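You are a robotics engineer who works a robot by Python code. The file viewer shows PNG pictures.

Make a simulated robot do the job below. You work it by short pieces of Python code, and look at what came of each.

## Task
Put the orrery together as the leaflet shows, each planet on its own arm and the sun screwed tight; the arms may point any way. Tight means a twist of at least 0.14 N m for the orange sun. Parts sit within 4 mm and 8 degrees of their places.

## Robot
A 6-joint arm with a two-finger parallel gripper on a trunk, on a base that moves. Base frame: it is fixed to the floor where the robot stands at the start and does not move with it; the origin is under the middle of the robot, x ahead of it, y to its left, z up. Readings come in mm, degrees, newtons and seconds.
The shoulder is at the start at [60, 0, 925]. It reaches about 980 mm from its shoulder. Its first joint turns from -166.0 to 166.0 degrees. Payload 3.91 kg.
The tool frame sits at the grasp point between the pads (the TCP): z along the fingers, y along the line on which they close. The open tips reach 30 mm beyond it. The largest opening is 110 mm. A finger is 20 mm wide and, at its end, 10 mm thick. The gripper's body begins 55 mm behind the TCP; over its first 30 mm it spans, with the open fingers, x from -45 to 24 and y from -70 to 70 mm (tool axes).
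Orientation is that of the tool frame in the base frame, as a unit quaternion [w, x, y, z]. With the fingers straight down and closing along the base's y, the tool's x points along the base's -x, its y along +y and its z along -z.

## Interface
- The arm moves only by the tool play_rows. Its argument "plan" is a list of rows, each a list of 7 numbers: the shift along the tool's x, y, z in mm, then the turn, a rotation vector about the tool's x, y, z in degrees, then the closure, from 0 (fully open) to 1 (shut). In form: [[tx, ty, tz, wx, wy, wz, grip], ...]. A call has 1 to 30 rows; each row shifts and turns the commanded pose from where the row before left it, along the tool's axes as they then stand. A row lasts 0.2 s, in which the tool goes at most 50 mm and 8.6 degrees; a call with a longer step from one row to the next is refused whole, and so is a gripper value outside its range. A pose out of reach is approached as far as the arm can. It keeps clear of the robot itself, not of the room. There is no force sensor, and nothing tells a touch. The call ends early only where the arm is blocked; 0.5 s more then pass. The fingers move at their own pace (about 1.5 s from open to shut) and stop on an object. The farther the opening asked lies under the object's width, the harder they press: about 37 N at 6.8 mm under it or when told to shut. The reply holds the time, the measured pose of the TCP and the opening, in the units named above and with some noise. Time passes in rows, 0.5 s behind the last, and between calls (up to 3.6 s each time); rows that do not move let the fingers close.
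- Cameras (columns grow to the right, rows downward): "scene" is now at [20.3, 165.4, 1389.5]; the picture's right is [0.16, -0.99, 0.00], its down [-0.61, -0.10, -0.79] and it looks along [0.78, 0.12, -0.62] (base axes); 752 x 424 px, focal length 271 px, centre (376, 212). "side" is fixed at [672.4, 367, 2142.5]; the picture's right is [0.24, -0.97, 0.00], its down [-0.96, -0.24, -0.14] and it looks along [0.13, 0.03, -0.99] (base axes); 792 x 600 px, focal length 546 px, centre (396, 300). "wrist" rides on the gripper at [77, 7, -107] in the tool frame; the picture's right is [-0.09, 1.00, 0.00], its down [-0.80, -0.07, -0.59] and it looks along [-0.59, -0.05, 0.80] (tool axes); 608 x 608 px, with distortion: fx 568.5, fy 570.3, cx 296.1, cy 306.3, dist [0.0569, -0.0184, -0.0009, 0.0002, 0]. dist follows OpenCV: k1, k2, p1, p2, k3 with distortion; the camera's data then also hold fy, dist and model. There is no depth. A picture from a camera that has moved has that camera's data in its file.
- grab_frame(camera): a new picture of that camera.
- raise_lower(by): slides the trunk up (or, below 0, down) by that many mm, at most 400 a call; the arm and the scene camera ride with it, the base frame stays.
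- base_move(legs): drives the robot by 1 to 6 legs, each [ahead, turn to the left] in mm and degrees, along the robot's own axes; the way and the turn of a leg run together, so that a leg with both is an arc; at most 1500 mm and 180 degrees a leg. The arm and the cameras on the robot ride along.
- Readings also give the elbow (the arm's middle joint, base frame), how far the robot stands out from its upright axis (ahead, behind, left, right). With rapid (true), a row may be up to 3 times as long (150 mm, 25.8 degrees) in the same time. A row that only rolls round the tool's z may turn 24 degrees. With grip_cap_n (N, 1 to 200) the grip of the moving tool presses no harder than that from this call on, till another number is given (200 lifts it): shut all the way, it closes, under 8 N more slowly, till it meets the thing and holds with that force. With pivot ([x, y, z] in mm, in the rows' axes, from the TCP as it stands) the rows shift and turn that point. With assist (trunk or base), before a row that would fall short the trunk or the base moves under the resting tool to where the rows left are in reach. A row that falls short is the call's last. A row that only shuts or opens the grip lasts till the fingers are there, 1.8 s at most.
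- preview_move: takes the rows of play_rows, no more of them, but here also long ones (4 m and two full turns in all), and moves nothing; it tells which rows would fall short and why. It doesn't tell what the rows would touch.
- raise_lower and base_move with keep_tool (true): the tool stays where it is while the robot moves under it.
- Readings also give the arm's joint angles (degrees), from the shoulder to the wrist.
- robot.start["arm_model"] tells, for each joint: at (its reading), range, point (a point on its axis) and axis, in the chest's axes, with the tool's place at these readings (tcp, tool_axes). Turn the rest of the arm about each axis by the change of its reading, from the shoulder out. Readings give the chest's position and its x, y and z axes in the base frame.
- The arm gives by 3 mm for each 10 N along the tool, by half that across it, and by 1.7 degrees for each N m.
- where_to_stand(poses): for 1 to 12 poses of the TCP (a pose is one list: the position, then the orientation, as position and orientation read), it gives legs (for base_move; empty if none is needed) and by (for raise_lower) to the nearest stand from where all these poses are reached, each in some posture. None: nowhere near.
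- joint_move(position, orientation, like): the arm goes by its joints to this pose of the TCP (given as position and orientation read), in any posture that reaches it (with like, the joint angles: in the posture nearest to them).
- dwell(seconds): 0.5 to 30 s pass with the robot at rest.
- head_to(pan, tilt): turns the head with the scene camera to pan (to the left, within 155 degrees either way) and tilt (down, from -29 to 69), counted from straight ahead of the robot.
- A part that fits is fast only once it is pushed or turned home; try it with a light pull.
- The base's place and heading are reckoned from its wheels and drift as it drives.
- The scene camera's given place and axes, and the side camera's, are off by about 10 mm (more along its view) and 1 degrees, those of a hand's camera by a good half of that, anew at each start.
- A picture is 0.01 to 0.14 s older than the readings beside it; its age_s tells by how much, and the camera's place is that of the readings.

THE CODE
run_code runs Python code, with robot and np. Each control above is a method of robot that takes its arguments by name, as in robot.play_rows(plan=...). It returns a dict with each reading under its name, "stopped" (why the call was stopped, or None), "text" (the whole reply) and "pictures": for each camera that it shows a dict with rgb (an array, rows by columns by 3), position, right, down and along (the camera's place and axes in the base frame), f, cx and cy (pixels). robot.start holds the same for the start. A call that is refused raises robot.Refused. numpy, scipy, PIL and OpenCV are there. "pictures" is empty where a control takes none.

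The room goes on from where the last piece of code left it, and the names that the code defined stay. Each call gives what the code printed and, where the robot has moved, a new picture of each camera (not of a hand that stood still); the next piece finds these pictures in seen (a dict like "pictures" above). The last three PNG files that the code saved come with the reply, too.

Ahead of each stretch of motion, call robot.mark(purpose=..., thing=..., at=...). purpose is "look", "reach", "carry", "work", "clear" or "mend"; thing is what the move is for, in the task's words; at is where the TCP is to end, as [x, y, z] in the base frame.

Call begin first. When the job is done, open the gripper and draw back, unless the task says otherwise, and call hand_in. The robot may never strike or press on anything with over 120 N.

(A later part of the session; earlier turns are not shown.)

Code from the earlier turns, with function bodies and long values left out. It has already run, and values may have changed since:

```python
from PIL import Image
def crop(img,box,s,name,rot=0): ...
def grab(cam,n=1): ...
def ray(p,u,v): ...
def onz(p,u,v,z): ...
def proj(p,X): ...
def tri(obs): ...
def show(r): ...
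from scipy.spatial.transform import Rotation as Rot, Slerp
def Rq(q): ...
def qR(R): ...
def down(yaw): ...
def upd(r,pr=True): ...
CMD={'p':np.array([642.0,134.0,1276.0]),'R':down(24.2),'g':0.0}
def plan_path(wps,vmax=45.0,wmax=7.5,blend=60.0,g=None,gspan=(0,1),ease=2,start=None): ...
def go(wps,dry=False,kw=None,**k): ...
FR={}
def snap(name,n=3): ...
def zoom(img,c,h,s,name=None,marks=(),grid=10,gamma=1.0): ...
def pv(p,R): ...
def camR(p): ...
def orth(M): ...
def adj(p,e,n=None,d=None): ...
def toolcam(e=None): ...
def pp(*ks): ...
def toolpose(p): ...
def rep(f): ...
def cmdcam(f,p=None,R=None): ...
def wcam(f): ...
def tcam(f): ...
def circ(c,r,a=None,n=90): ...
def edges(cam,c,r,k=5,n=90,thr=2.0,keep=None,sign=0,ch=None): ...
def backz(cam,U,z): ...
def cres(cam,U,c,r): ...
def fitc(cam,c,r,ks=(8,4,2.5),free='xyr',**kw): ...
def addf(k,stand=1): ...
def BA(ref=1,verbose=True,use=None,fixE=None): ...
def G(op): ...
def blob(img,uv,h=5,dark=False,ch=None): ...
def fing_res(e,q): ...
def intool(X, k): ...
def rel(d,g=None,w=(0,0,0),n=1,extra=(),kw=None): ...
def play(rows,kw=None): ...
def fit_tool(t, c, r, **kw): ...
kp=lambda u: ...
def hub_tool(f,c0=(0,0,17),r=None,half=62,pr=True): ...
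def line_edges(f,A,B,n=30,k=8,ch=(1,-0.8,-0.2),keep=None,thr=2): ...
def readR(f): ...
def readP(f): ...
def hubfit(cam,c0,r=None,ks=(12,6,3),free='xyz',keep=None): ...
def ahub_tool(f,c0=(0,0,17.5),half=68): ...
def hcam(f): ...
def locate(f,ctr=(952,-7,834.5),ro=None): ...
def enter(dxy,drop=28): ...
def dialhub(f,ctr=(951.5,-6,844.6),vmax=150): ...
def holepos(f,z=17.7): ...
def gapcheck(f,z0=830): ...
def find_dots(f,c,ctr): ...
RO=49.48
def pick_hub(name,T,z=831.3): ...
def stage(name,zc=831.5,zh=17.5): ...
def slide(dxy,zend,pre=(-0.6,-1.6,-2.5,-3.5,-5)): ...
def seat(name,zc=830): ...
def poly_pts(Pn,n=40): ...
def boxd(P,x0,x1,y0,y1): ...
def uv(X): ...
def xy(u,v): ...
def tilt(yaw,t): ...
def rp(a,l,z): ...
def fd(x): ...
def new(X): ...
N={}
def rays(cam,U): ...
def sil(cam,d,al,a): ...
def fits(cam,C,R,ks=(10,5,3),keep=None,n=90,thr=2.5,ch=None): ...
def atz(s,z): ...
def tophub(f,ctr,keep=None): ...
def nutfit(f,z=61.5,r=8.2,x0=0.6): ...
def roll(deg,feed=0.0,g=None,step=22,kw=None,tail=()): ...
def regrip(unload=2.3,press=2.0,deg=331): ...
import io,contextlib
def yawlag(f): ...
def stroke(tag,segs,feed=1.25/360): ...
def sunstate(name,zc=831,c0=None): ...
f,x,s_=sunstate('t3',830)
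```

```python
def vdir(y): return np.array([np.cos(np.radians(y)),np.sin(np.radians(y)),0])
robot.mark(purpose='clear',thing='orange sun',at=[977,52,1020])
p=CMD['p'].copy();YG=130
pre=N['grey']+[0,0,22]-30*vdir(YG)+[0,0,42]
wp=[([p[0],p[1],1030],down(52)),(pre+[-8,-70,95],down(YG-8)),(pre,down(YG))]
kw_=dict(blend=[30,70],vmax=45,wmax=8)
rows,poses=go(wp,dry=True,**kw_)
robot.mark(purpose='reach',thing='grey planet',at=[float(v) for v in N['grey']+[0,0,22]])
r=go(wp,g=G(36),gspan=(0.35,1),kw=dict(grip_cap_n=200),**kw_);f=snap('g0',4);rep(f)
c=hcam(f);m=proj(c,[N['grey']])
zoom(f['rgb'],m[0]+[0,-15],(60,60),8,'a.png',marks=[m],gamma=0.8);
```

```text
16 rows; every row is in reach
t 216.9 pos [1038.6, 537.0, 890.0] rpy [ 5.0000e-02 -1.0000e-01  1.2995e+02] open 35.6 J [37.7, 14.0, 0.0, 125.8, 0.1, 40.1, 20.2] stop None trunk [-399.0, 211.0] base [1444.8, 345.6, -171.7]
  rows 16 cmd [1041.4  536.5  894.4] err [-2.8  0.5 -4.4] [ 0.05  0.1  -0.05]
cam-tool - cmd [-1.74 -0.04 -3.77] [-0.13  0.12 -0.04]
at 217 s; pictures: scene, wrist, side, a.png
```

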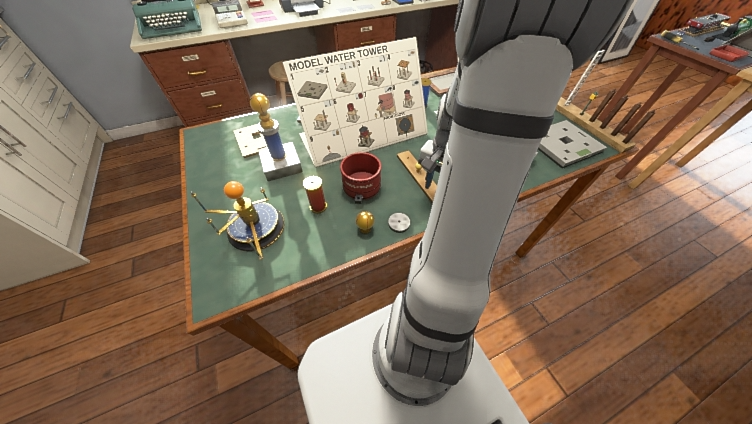

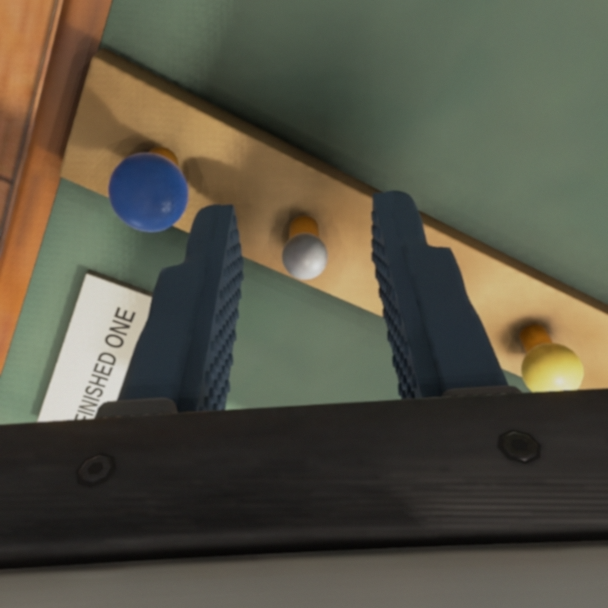

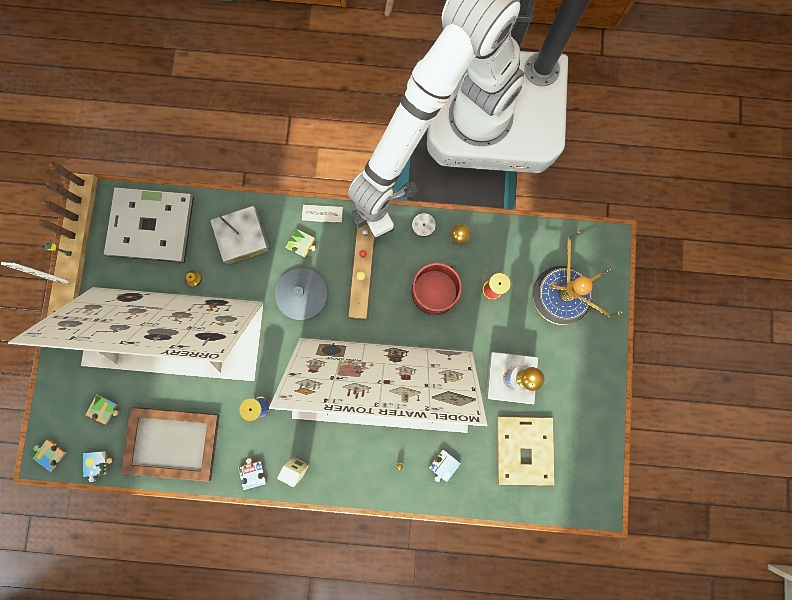

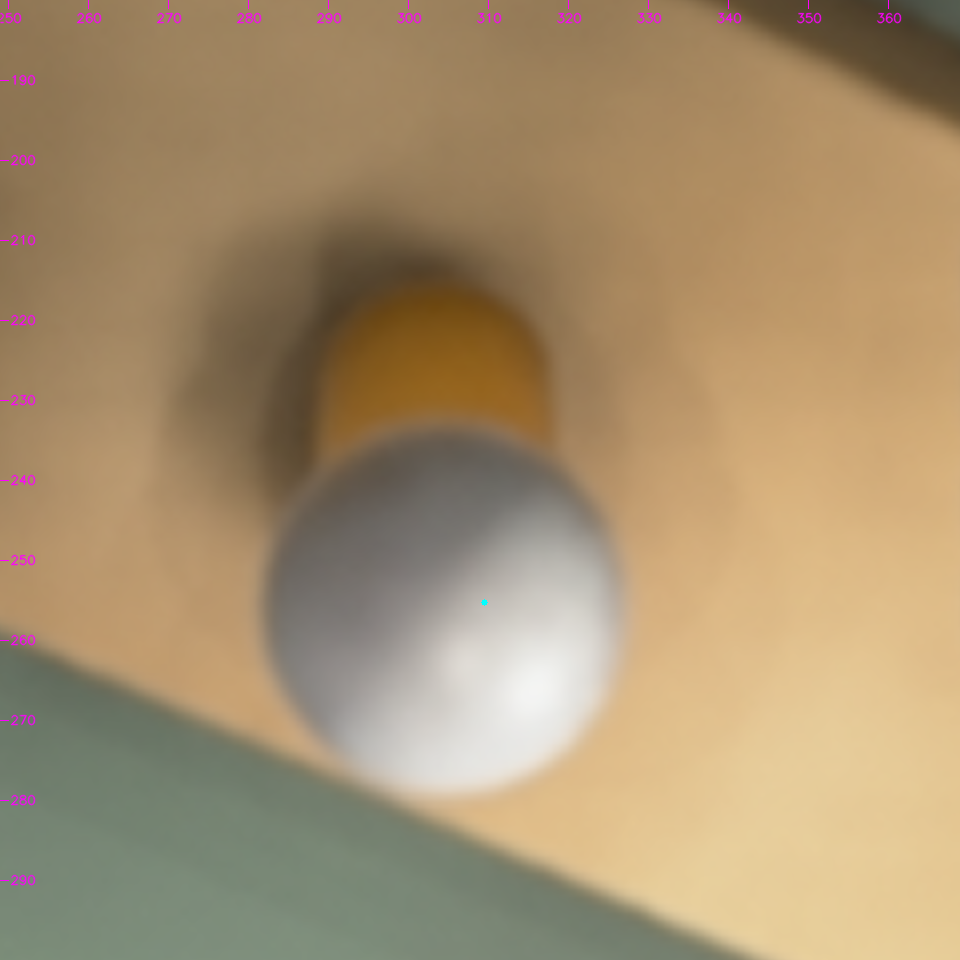

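```python
f=FR['g0'];c=hcam(f)
sg=fits(c,onz(c,304.5,256,834.4),8,ks=(6,3),ch=[-1,0,1.3]);print(sg['C'].round(2),sg['q'],atz(sg,834.4))
sb=fits(c,onz(c,149,191.5,837.4),12,ks=(8,4,3),ch=[-1,-.3,1.3]);print(sb['C'].round(2),sb['q'],atz(sb,837.4))
for z in(813,815,817):
    X=onz(c,303,215,z);print(z,X.round(1),'r by near rim',((sg['C']-X)[:2]@vdir(YG)[:2]).round(2),'r by width',(np.linalg.norm(onz(c,288.3,228,z)-onz(c,318,228,z))/2).round(2))
# pin geometry from two earlier close views
ims=[zoom(FR[k]['rgb'],u,(35,40),8,gamma=0.8) for k,u in(('sun7',(485,237)),('sun8',(115,120)))]
Image.fromarray(np.hstack(ims)).save('a.png')
```

```text
[1024.65  559.11  833.62] (90, 90, 0.33) (array([1024.94670633,  558.71484358,  834.4       ]), np.float64(7.9630347783144835))
[1080.1   566.05  837.88] (90, 90, 0.24) (array([1080.07344958,  566.32475855,  837.4       ]), np.float64(12.034959613143085))
813 [1027.7  555.3  813. ] r by near rim 4.89 r by width 5.65
815 [1028.3  554.4  815. ] r by near rim 5.97 r by width 5.59
817 [1029.   553.5  817. ] r by near rim 7.05 r by width 5.53
at 217 s; pictures: a.png
```

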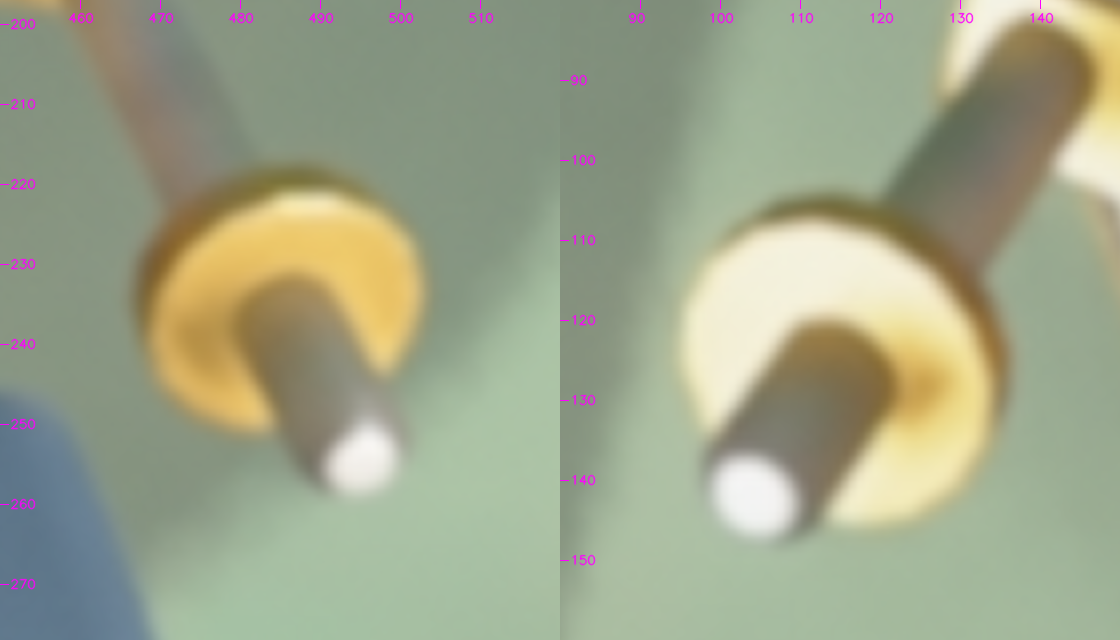

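```python
def dcam(f,zc=830):
    with contextlib.redirect_stdout(io.StringIO()): x,U,c=locate(f,(976.5,52.2,zc),ro=RO)
    da=np.radians(-2.25-((np.degrees(x[3])+15)%30-15));Q=Rot.from_euler('z',da);q=dict(c)
    q['position']=Q.apply(c['position']-x[:3])
    for k in('right','down','along'): q[k]=Q.apply(c[k])
    return q
d7,d8,d3,d9=[dcam(FR[k]) for k in('sun7','sun8','sun3','sun9')]
t4=tri([(d7,495.3,254.4),(d8,104,141.8),(d3,*blob(FR['sun3']['f32'],(476,218),6,ch=(0,0,1)))]);c4_=tri([(d7,485.6,236.3),(d8,114.6,126.3)]);print(t4,c4_)
print('collar r',fitc(d8,c4_[0],5,ks=(3,2),ch=[1,.5,-.3],sign=-1)[1])
ZTIP=t4[0][2];ZCOL=c4_[0][2]
PIN={'p4':t4[0]}
PIN['p3']=onz(d7,*blob(FR['sun7']['f32'],(75,323),6,ch=(0,0,1)),ZTIP);PIN['p2']=onz(d9,*blob(FR['sun9']['f32'],(8,211),6,ch=(0,0,1)),ZTIP);PIN['p1']=N['p1']-N['tip']
for k,v in PIN.items(): print(k,v.round(2),np.linalg.norm(v[:2]).round(2),(N[k]-N['tip']).round(1))
def pick_ball(name,C,R,yaw,zt=22.0,ch=None):
    T=np.array(C)+[0,0,zt]
    r=go([(T+[0,0,16]-4*vdir(yaw),None),(T,None)],vmax=18,ease=1,blend=12)
    f=snap(name+'1',3);s_=fits(tcam(f),[0,0,zt],R,ks=(10,5,3),ch=ch);e=s_['C'];print('ball in tool',e.round(2),s_['q'])
    if abs(e[0])>5 or abs(e[1])>5 or r['stopped']: return None
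    if abs(e[0])>2 or abs(e[1])>0.9: r=play([[e[0],e[1],0,0,0,0,CMD['g']],[0,0,0,0,0,0,1]])
    else: r=rel([0,0,0],g=1.0)
    f=snap(name+'2',4);rp_=R*570/150*0.85;s_=fits(tcam(f),[e[0],0,e[2]],R,ks=(8,4,3),ch=ch,keep=lambda u:abs(u[0]-305)<rp_);print('held',s_['C'].round(2),s_['q'])
    zoom(f['rgb'],(305,235),(65,70),7,'a.png',gamma=0.7,marks=[s_['U']])
    return s_
sg2=pick_ball('g',sg['C'],8,YG,ch=[-1,0,1.3])
```

```text
(array([ -4.94011251,  55.52685491, 105.25895214]), [0.1, 0.2, 0.1]) (array([-4.83480129, 55.47367297, 94.71254807]), [0.2, 0.2])
collar r 4.986816574081031
p4 [ -4.94  55.53 105.26] 55.75 [-5.7 55.2 17.9]
p3 [ 52.53 -60.14 105.26] 79.86 [ 54.  -59.7  17.7]
p2 [ 52.63 -60.17 105.26] 79.94 [-35.6 -98.8  18.3]
p1 [129.31  21.2   17.4 ] 131.03 [129.3  21.2  17.4]
t 218.1 pos [1023.2, 559.8, 854.0] rpy [1.0000e-01 5.0000e-02 1.2995e+02] open 35.6 J [39.4, 20.7, 0.0, 122.8, 0.2, 36.4, 18.4] stop None trunk [-399.0, 211.0] base [1444.8, 345.6, -171.7]
  rows 4 cmd [1024.6  559.1  855.6] err [-1.4  0.7 -1.6] [-0.1   0.05 -0.05]
ball in tool [ 1.38  1.45 23.53] (83, 90, 0.26)
t 219.0 pos [1024.1, 558.1, 855.0] rpy [1.0000e-01 5.0000e-02 1.2995e+02] open 13.8 J [39.1, 20.5, 0.0, 123.1, 0.2, 36.3, 18.6] stop None trunk [-399.0, 211.0] base [1444.7, 345.6, -171.7]
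  cmd [1024.4  557.1  855.6] err [-0.3  1.  -0.6] [-0.1   0.05 -0.05]
held [-7.700e-01  1.000e-02  2.356e+01] (53, 57, 0.3)
at 219 s; pictures: scene, wrist, side, a.png
```

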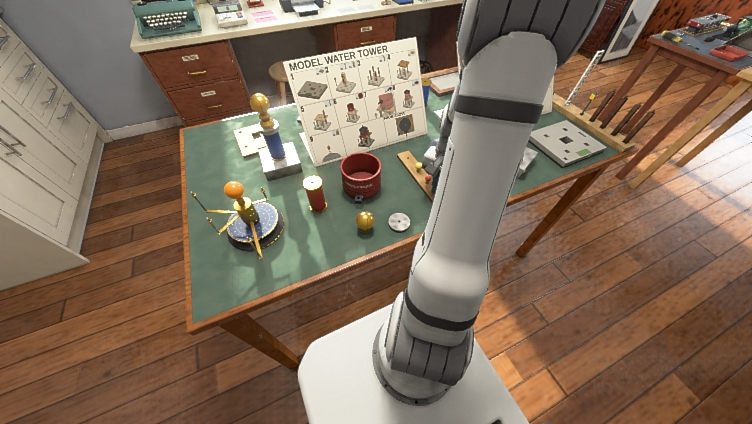

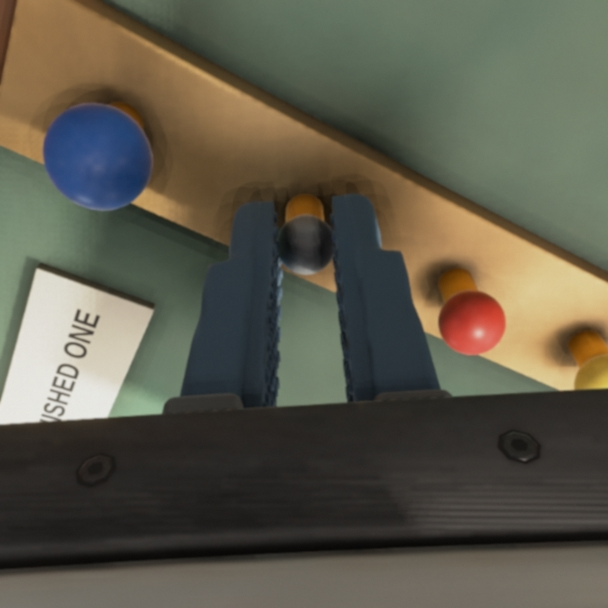

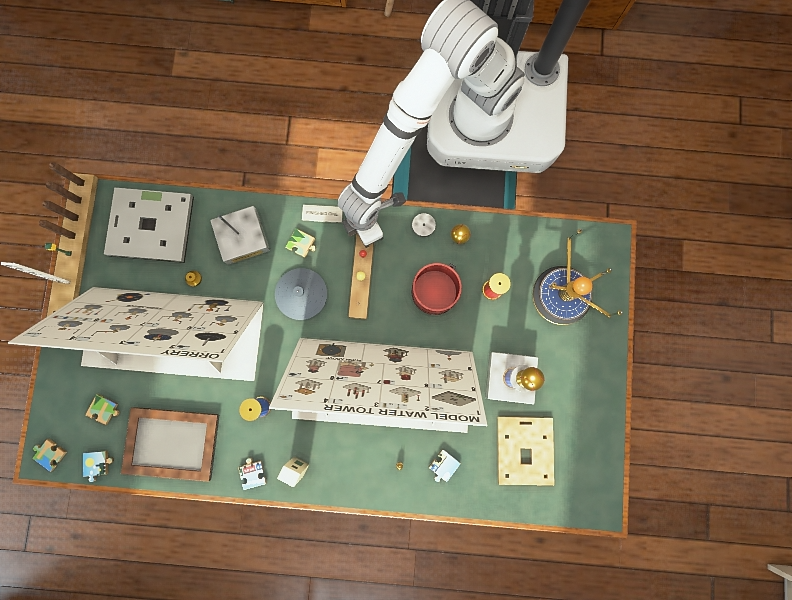

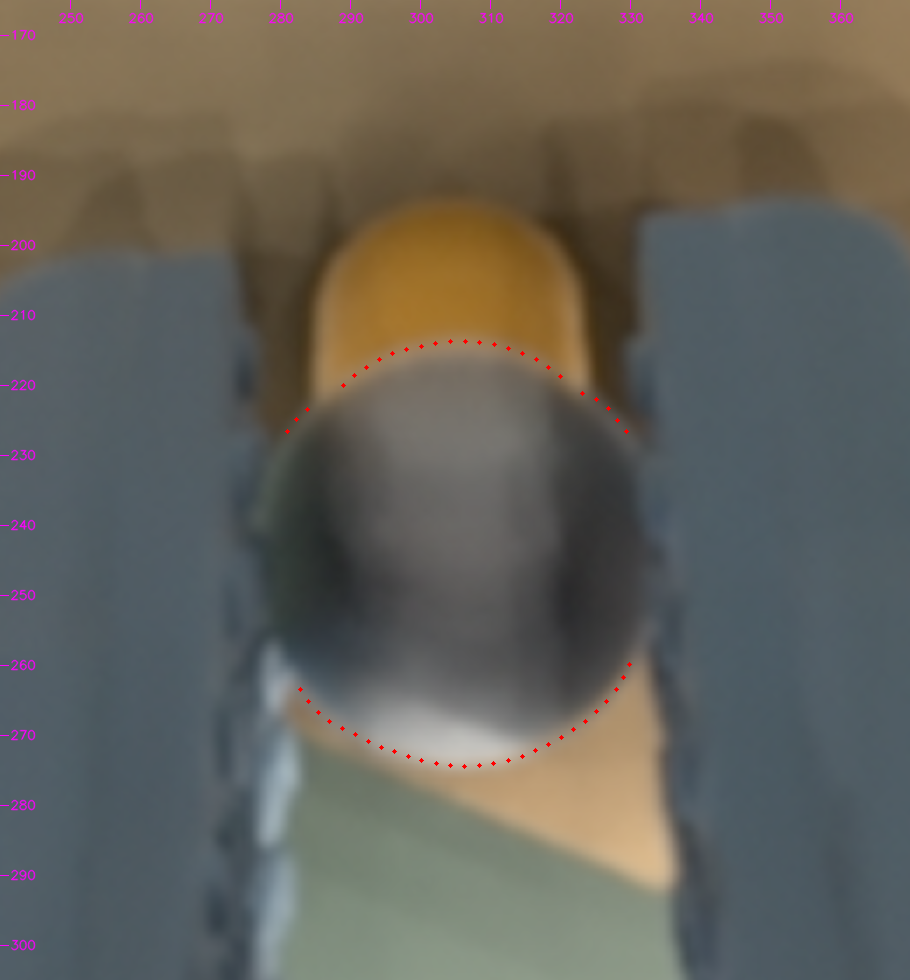

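```python
DC=np.array([976.6,52.3,831.8])
def carry_ball(pin,s_,R,yaw,gap=16,zc=1020,via=None):
    hb=s_['C'][2]+R+11.3
    tgt=DC+[PIN[pin][0],PIN[pin][1],ZTIP+gap+hb]-down(yaw).apply([s_['C'][0],0,0])
    p=CMD['p'].copy();zc=max(zc,tgt[2]+25)
    wp=[([p[0],p[1],zc-15],None)]+(via or [])+[([tgt[0],tgt[1],zc],down(yaw)),(tgt,down(yaw))]
    return go(wp,blend=[90]+[60]*len(via or [])+[24],vmax=40,wmax=7.5)
robot.mark(purpose='carry',thing='grey planet',at=[972,108,969])
r=carry_ball('p4',sg2,8,YG)
def pinview(name,pin,R,c0,ch,zc=832):
    f=snap(name,5);rep(f);t=tcam(f);rp_=R*570/150*0.85
    s_=fits(t,c0,R,ks=(6,3),ch=ch,keep=lambda u:abs(u[0]-305)<rp_);print('ball in tool',s_['C'].round(2),s_['q'],'open',f['open'])
    try:
        x,U,c=locate(f,(DC[0],DC[1],zc),ro=RO);P=x[:3]+[PIN[pin][0],PIN[pin][1],ZTIP]
    except Exception as e:
        print('no dial');c=hcam(f);P=DC+[PIN[pin][0],PIN[pin][1],ZTIP]
    Pt=readR(f).inv().apply(P-f['cp']);print('tip (by dial) in tool',Pt.round(2),'world',P.round(2))
    m=proj(t,[Pt,Pt+[0,0,ZTIP-ZCOL]]);m2=proj(t,circ([s_['C'][0],s_['C'][1],s_['C'][2]+R+11.3],5.6,n=40))
    zoom(f['rgb'],(304,195),(55,65),8,'a.png',gamma=0.8,marks=[m,m2]);return f,s_,Pt
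f,s_,Pt=pinview('g3','p4',8,sg2['C'],[-1,0,1.3])
```

```text
t 222.8 pos [974.4, 105.5, 993.2] rpy [1.0000e-01 5.0000e-02 1.2995e+02] open 13.9 J [-21.3, 14.5, 0.0, 105.7, 0.0, 59.7, 79.3] stop None trunk [-399.0, 211.0] base [1444.8, 345.6, -171.7]
  rows 17 cmd [972.2 107.2 995.9] err [ 2.2 -1.7 -2.7] [-0.1   0.05 -0.05]
cam-tool - cmd [ 1.06 -3.76 -1.88] [-0.06  0.01  0.11]
ball in tool [-3.72 -0.26 29.16] (19, 20, 0.15) open 13.9
dots 3 centre [976.19  54.68 834.01] ang -2.4 ro 50.84 rms 0.01
tip (by dial) in tool [-2.9  -1.29 56.65] world [971.25 110.21 939.26]
at 223 s; pictures: scene, wrist, side, a.png
```

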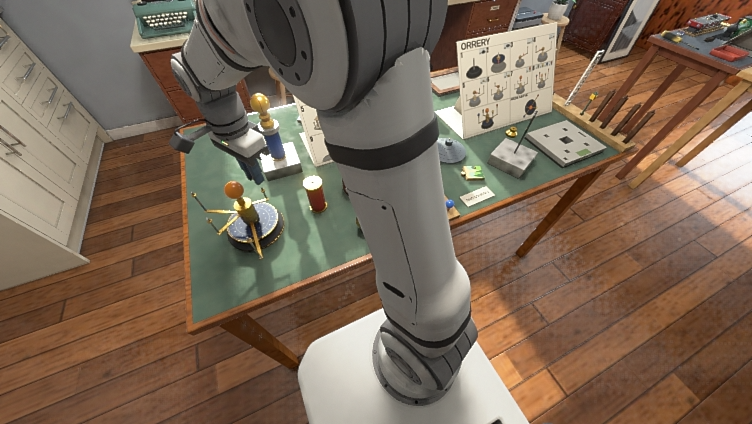

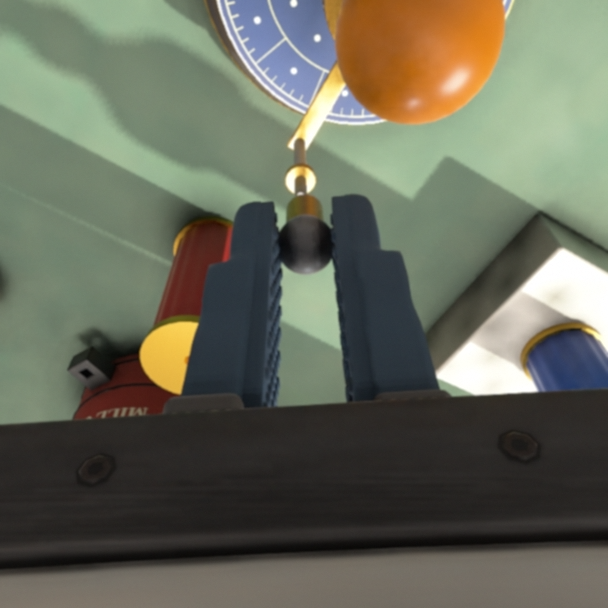

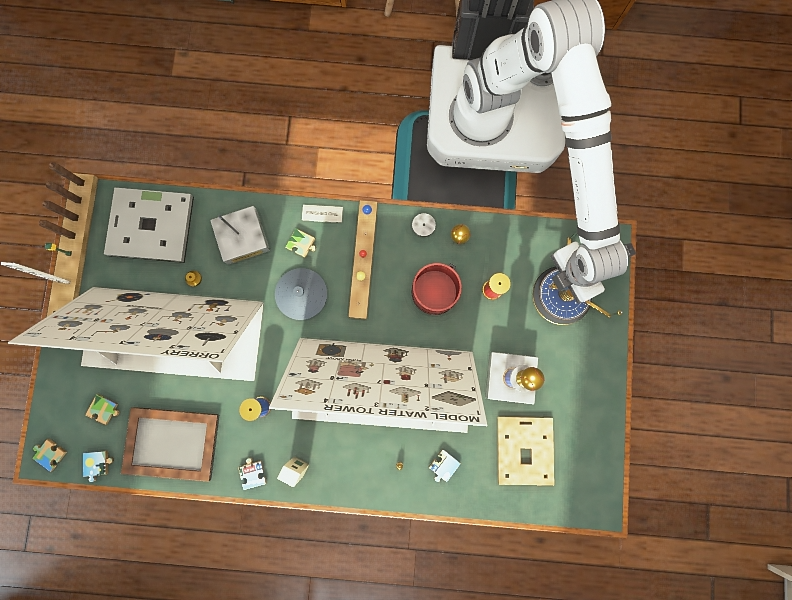

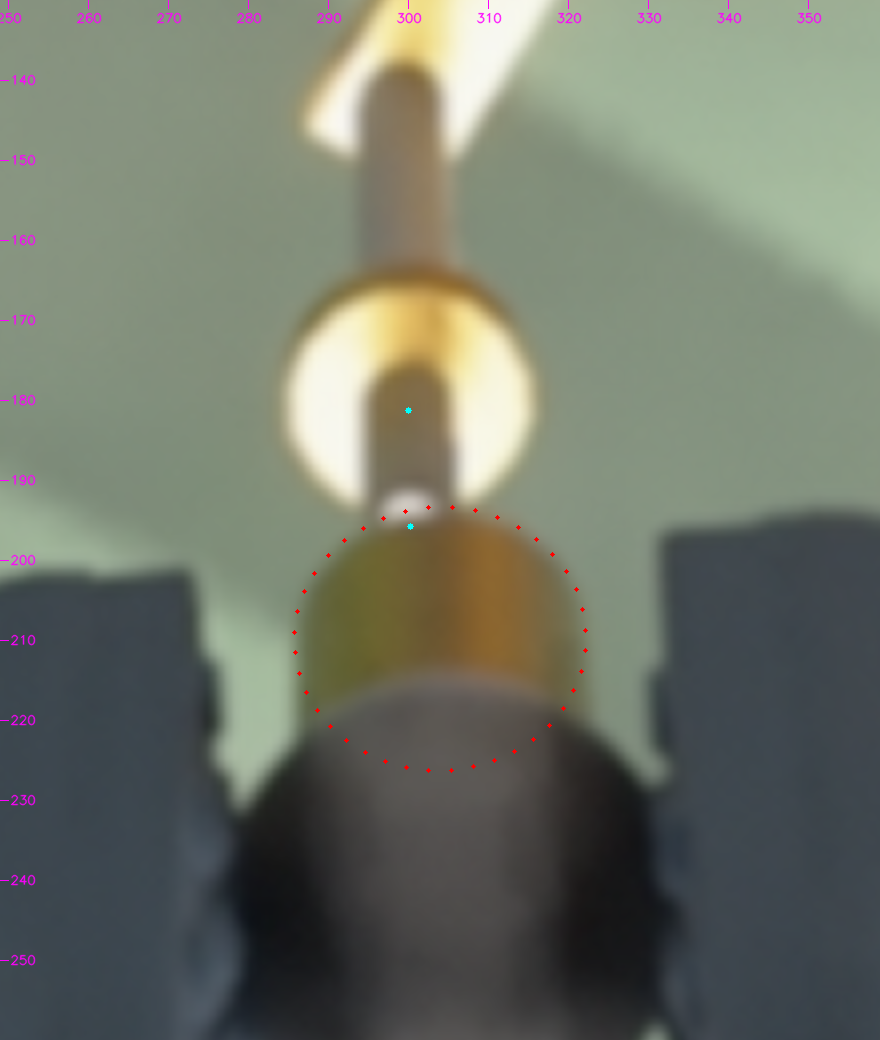

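```python
def collar(f,Pt,keep):
    t=tcam(f);b=fitc(t,np.array(Pt)+[0,0,ZTIP-ZCOL],5.0,ks=(3,2),free='xy',ch=[1,.5,-.3],sign=-1,keep=keep,n=72,thr=3);print('collar in tool',b[0].round(2),b[3]);return b
b=collar(f,Pt,lambda u:174<u[1]<190)
sk=np.array([-0.8,0.0,42.8])
d=np.array([b[0][0]-sk[0],b[0][1]-sk[1],Pt[2]-sk[2]-2.3]);print(d)
r=play([[d[0]*.6,d[1]*.6,d[2]*.25,0,0,0,1],[d[0]*.4,d[1]*.4,d[2]*.4,0,0,0,1],[0,0,d[2]*.25,0,0,0,1],[0,0,d[2]*.1,0,0,0,1]])
def pinview(name,pin,sk,zc=833,name_png='a.png'):
    f=snap(name,5);rep(f);t=tcam(f)
    try:
        x,U,c=locate(f,(DC[0],DC[1]+1,zc),ro=RO);P=x[:3]+[PIN[pin][0],PIN[pin][1],ZTIP]
        if len(U)<3: raise ValueError
    except Exception as e:
        print('no dial');c=hcam(f);P=DC+[PIN[pin][0],PIN[pin][1],ZTIP]
    try:
        ss=fits(hcam(f),P-[PIN[pin][0],PIN[pin][1],ZTIP-117.9],20.1,ks=(10,4,3));P2=ss['C']+[PIN[pin][0],PIN[pin][1],ZTIP-117.9];print('tip (by sun) in tool',readR(f).inv().apply(P2-f['cp']).round(2),ss['q'])
    except Exception as e: print('no sun')
    Pt=readR(f).inv().apply(P-f['cp']);print('tip (by dial) in tool',Pt.round(2),'world',P.round(2))
    m=proj(t,[Pt,Pt+[0,0,ZTIP-ZCOL]]);m2=proj(t,circ(sk,5.6,n=40))
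    A=zoom(f['rgb'],(304,190),(40,50),9,gamma=0.8,marks=[m,m2]);B=zoom(f['rgb'],(304,190),(40,50),9,gamma=0.8)
    Image.fromarray(np.hstack([A,B])).save(name_png);return f,Pt
f,Pt=pinview('g4','p4',sk)
```

```text
collar in tool [-2.68 -1.22 67.2 ] (28, 28, 0.09)
[-1.88261448 -1.22045182 11.55252803]
t 224.1 pos [972.2, 109.3, 983.3] rpy [1.0000e-01 5.0000e-02 1.2995e+02] open 13.9 J [-20.9, 14.9, 0.0, 106.9, 0.0, 58.1, 78.8] stop None trunk [-399.0, 211.0] base [1444.7, 345.6, -171.7]
  cmd [971.9 109.5 984.4] err [ 0.3 -0.2 -1.1] [-0.1   0.05 -0.05]
cam-tool - cmd [ 1.76 -0.36 -0.73] [-0.09  0.05  0.02]
dots 3 centre [976.48  52.77 832.79] ang -2.4 ro 50.84 rms 0.04
tip (by sun) in tool [ 0.51  1.64 47.15] (49, 52, 0.28)
tip (by dial) in tool [ 0.64  0.93 46.32] world [971.54 108.3  938.05]
at 224 s; pictures: scene, wrist, side, a.png
```

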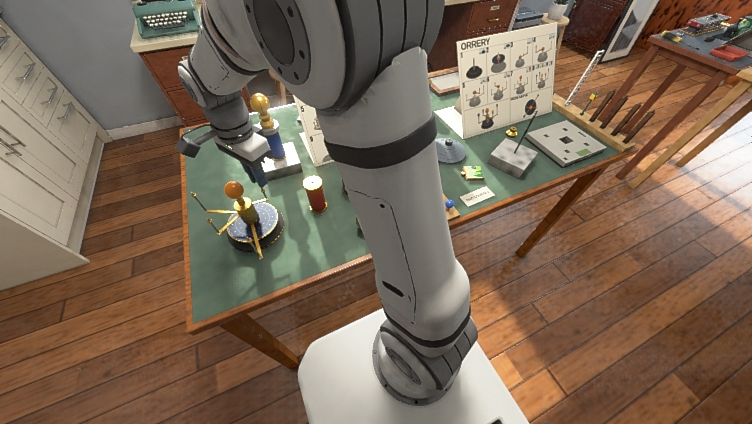

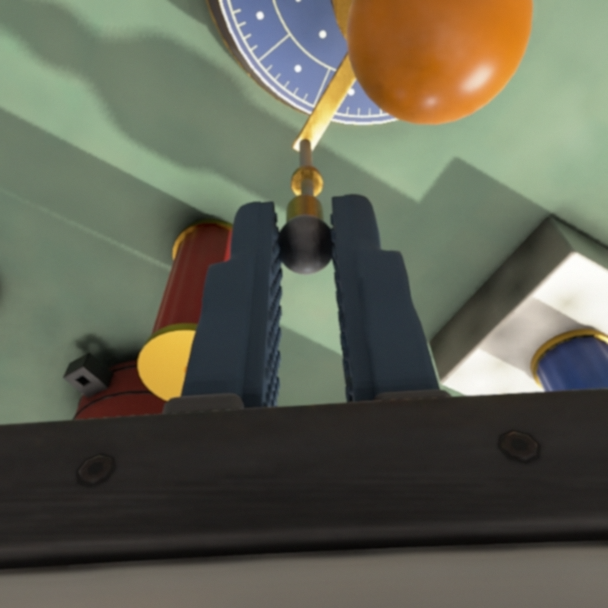

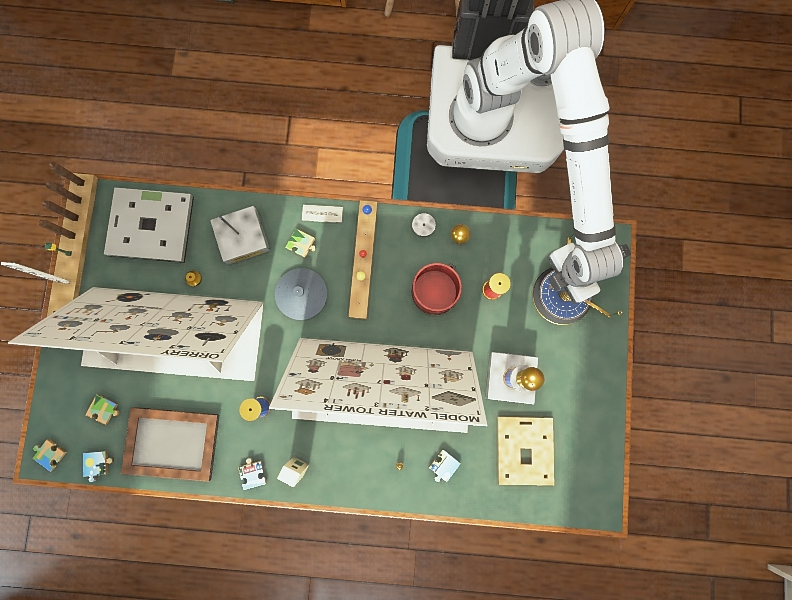

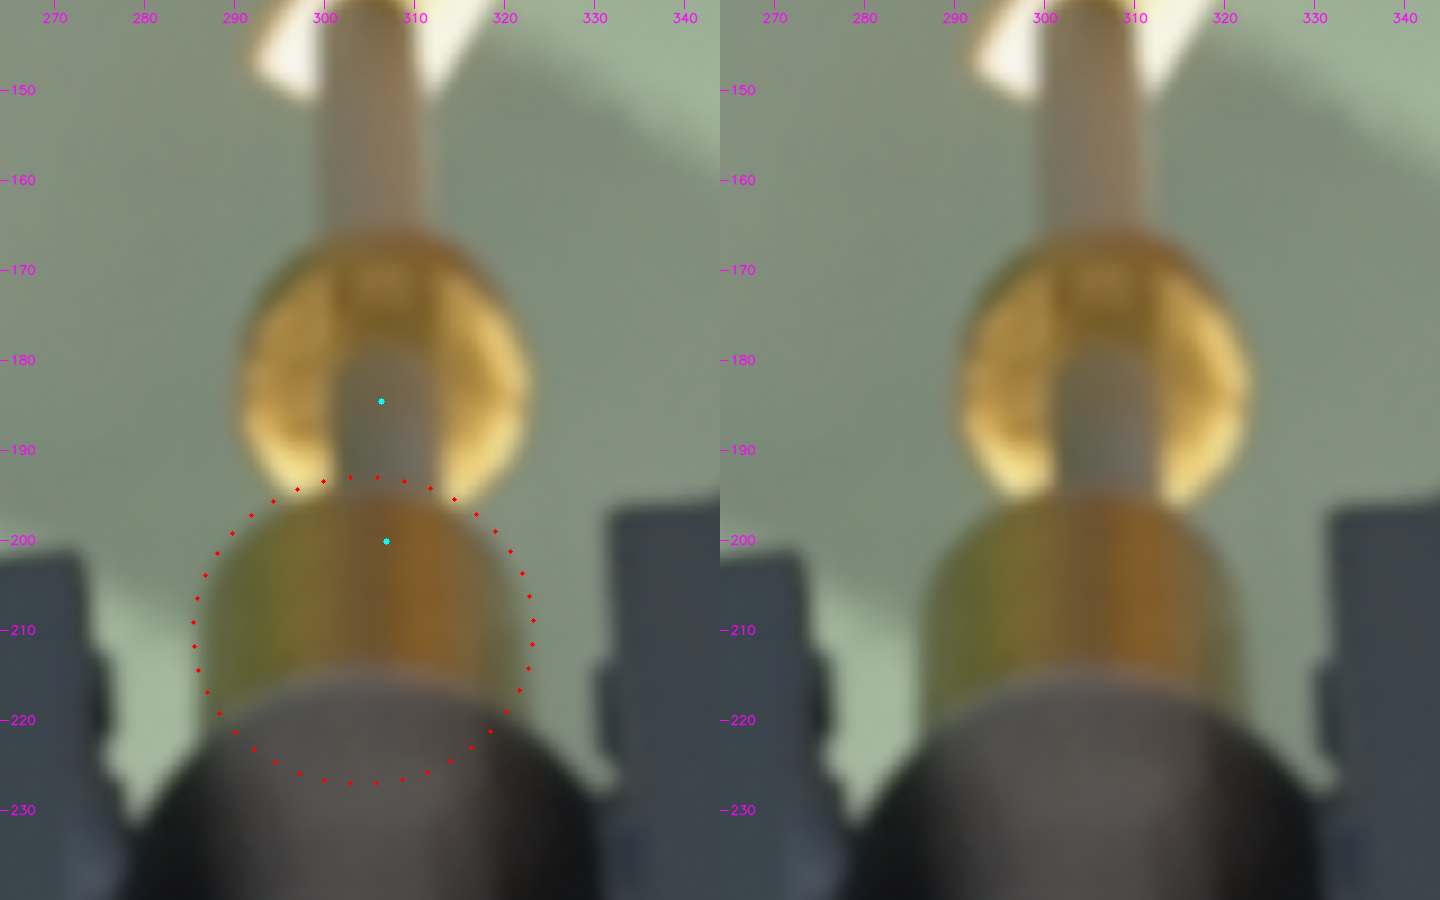

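```python
r=play([[1.5,1.0,1.0,0,0,0,1],[0,0,1.0,0,0,0,1]])
f,Pt=pinview('g5','p4',sk)
b=collar(f,Pt,lambda u:178<u[1]<194)
```

```text
t 224.9 pos [973.1, 106.6, 981.0] rpy [1.0000e-01 5.0000e-02 1.2995e+02] open 13.9 J [-21.1, 15.1, 0.0, 106.9, 0.0, 57.9, 79.0] stop None trunk [-399.0, 211.0] base [1444.7, 345.6, -171.7]
  cmd [972.1 107.7 982.4] err [ 1.  -1.1 -1.4] [-0.1   0.05 -0.05]
cam-tool - cmd [ 1.11 -2.61 -0.6 ] [-0.17  0.07  0.11]
dots 3 centre [976.19  52.38 832.43] ang -2.3 ro 50.84 rms 0.02
tip (by sun) in tool [-1.14  1.07 46.1 ] (52, 55, 0.34)
tip (by dial) in tool [-0.77  0.38 44.68] world [971.25 107.91 937.69]
collar in tool [-0.65  0.49 55.22] (28, 28, 0.15)
at 225 s; pictures: scene, wrist, side, a.png
```

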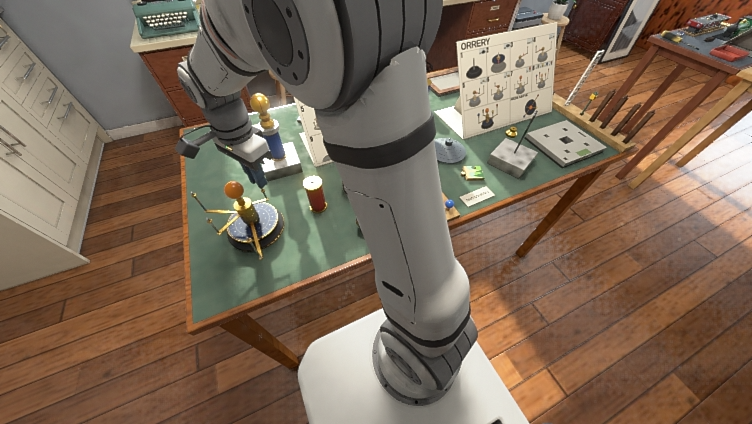

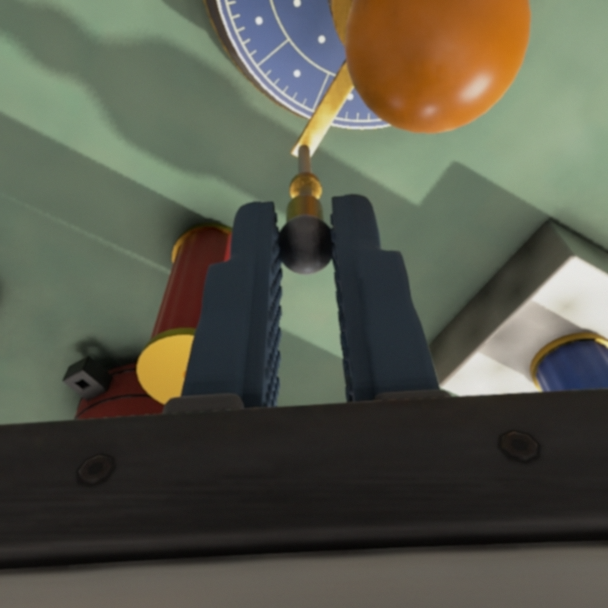

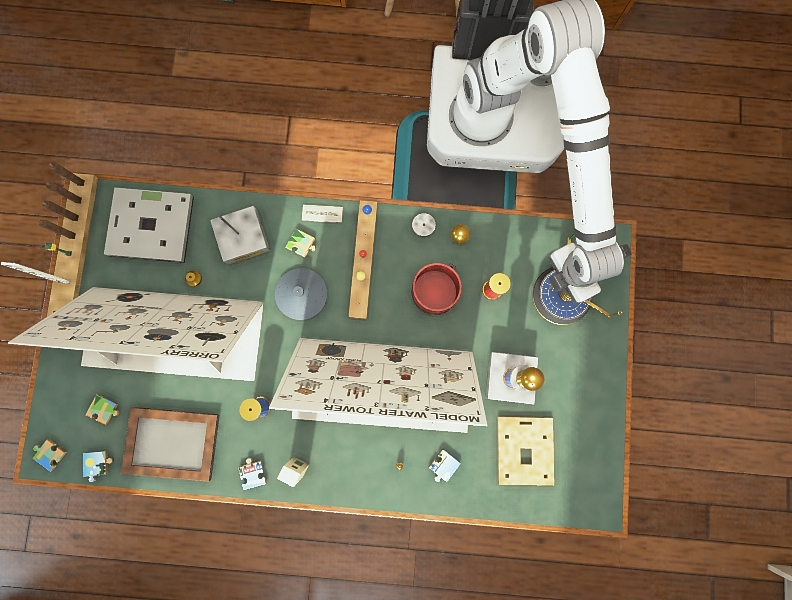

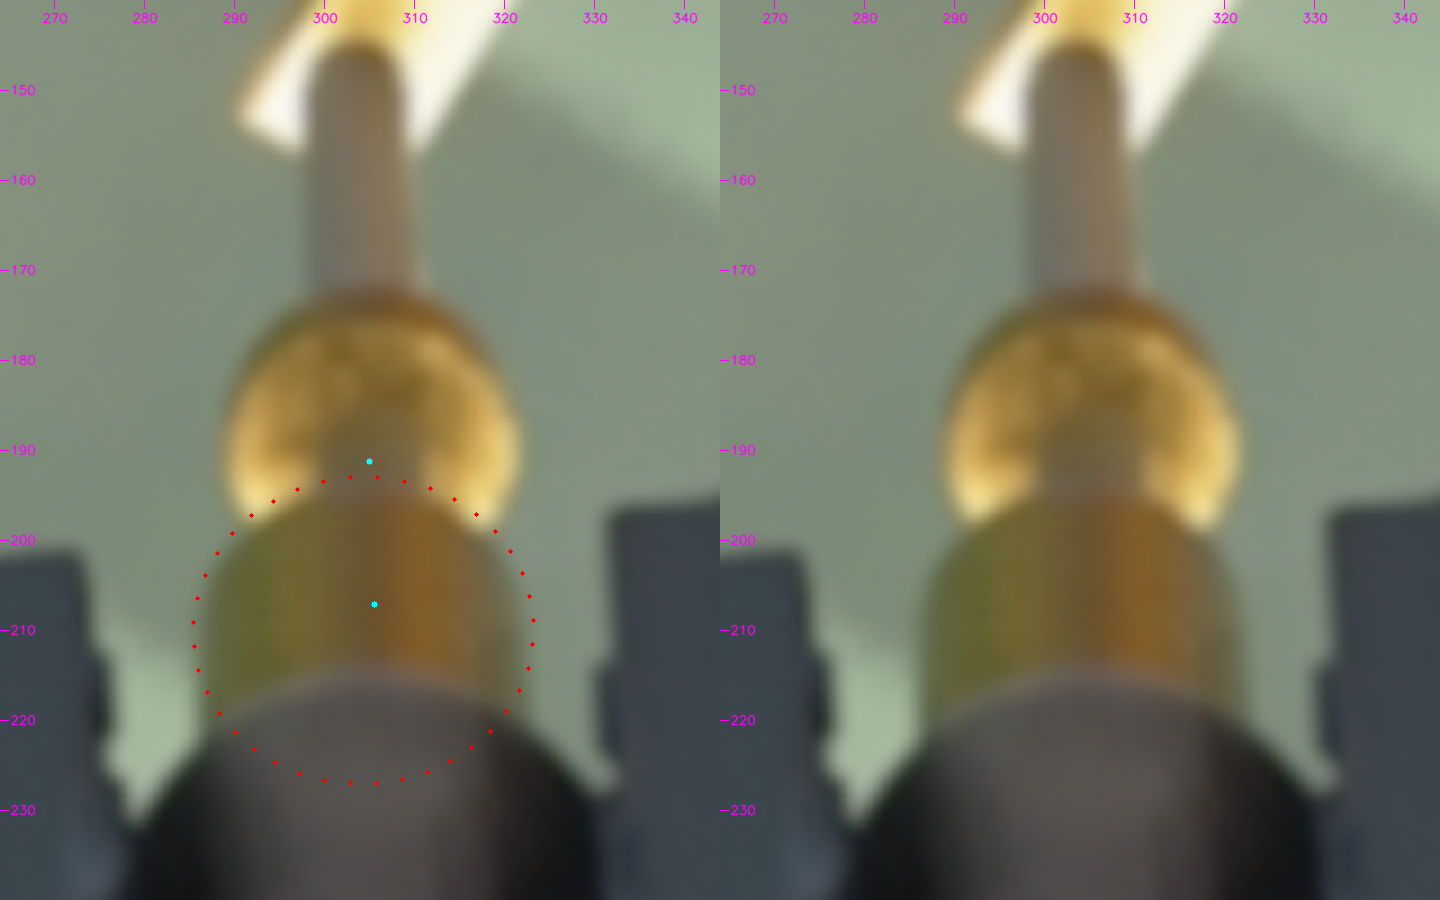

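```python
r=play([[0.05,0.4,1.2,0,0,0,1],[0,0,1.6,0,0,0,1],[0,0,1.8,0,0,0,1],[0,0,1.6,0,0,0,1]])
f,Pt=pinview('g6','p4',sk,832)
```

```text
t 226.0 pos [973.5, 108.5, 976.7] rpy [6.000e-02 1.500e-01 1.301e+02] open 13.9 J [-21.0, 15.4, 0.0, 107.4, 0.1, 57.1, 78.9] stop None trunk [-399.0, 211.0] base [1444.7, 345.6, -171.7]
  cmd [971.8 107.4 976.2] err [1.7 1.1 0.5] [-0.15 -0.06  0.1 ]
cam-tool - cmd [ 2.6  -1.03  0.74] [-0.15  0.09  0.07]
dots 3 centre [975.99  52.2  831.12] ang -2.3 ro 50.84 rms 0.03
tip (by sun) in tool [-0.95  1.06 40.57] (53, 56, 0.26)
tip (by dial) in tool [-0.83  0.27 39.79] world [971.05 107.73 936.37]
at 226 s; pictures: scene, wrist, side, a.png
```

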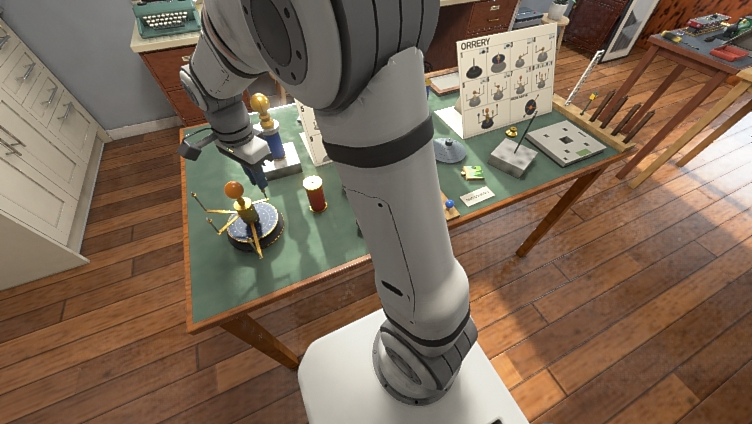

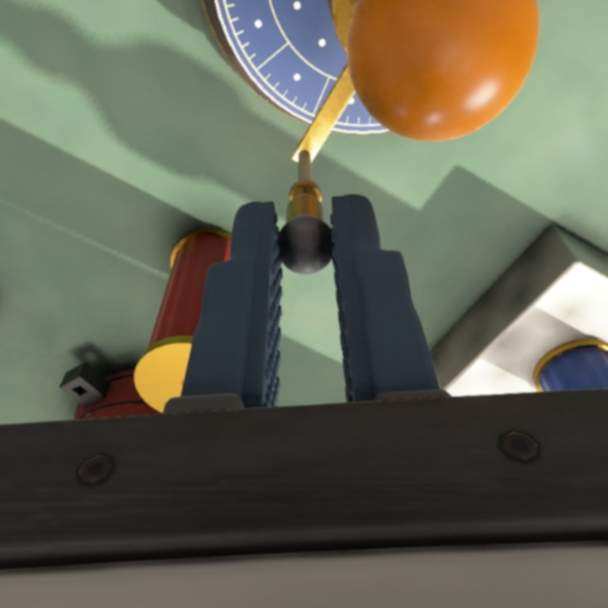

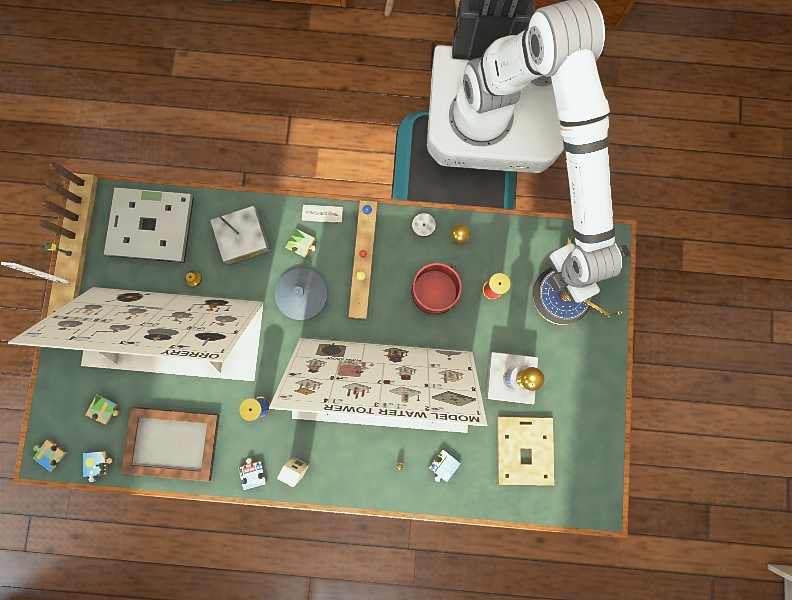

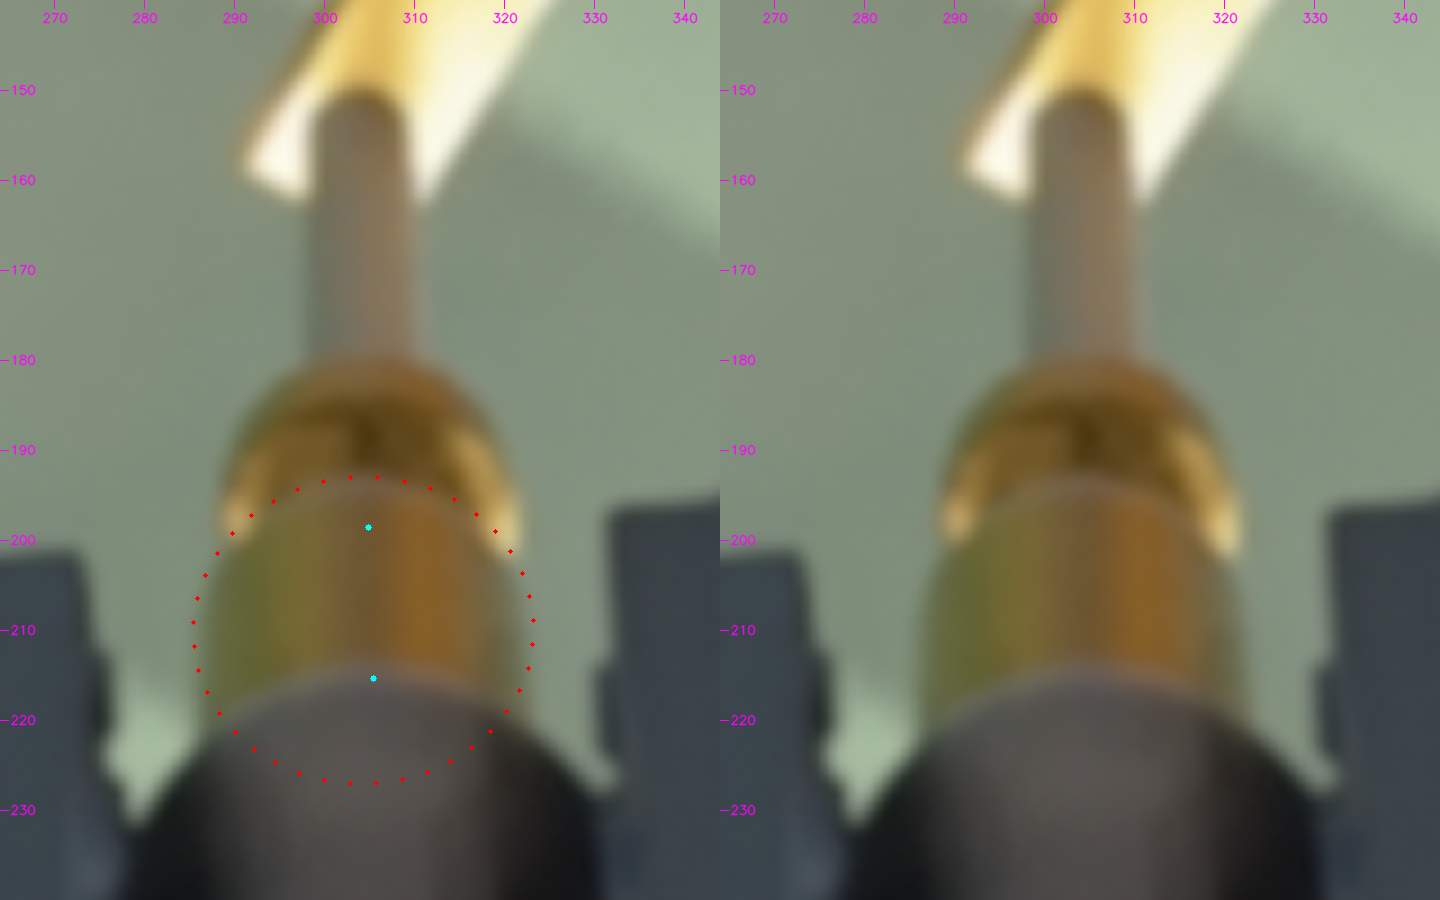

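```python
import inspect
PIN['p2']=np.array([N['p2'][0]-N['tip'][0],N['p2'][1]-N['tip'][1],ZTIP]);print(PIN)
f=snap('g_in0',4);rep(f)
Image.fromarray(f['rgb']).save('b.png')
zoom(f['rgb'],(304,200),(60,70),7,'a.png',gamma=0.8)
```

```text
{'p4': array([ -4.94011251,  55.52685491, 105.25895214]), 'p3': array([ 52.53487289, -60.1407831 , 105.25895214]), 'p2': array([-35.60294479, -98.772155  , 105.25895214]), 'p1': array([129.30692552,  21.20013024,  17.40320292])}
cam-tool - cmd [ 2.6  -1.03  0.74] [-0.15  0.09  0.07]
at 226 s; pictures: b.png, a.png
```

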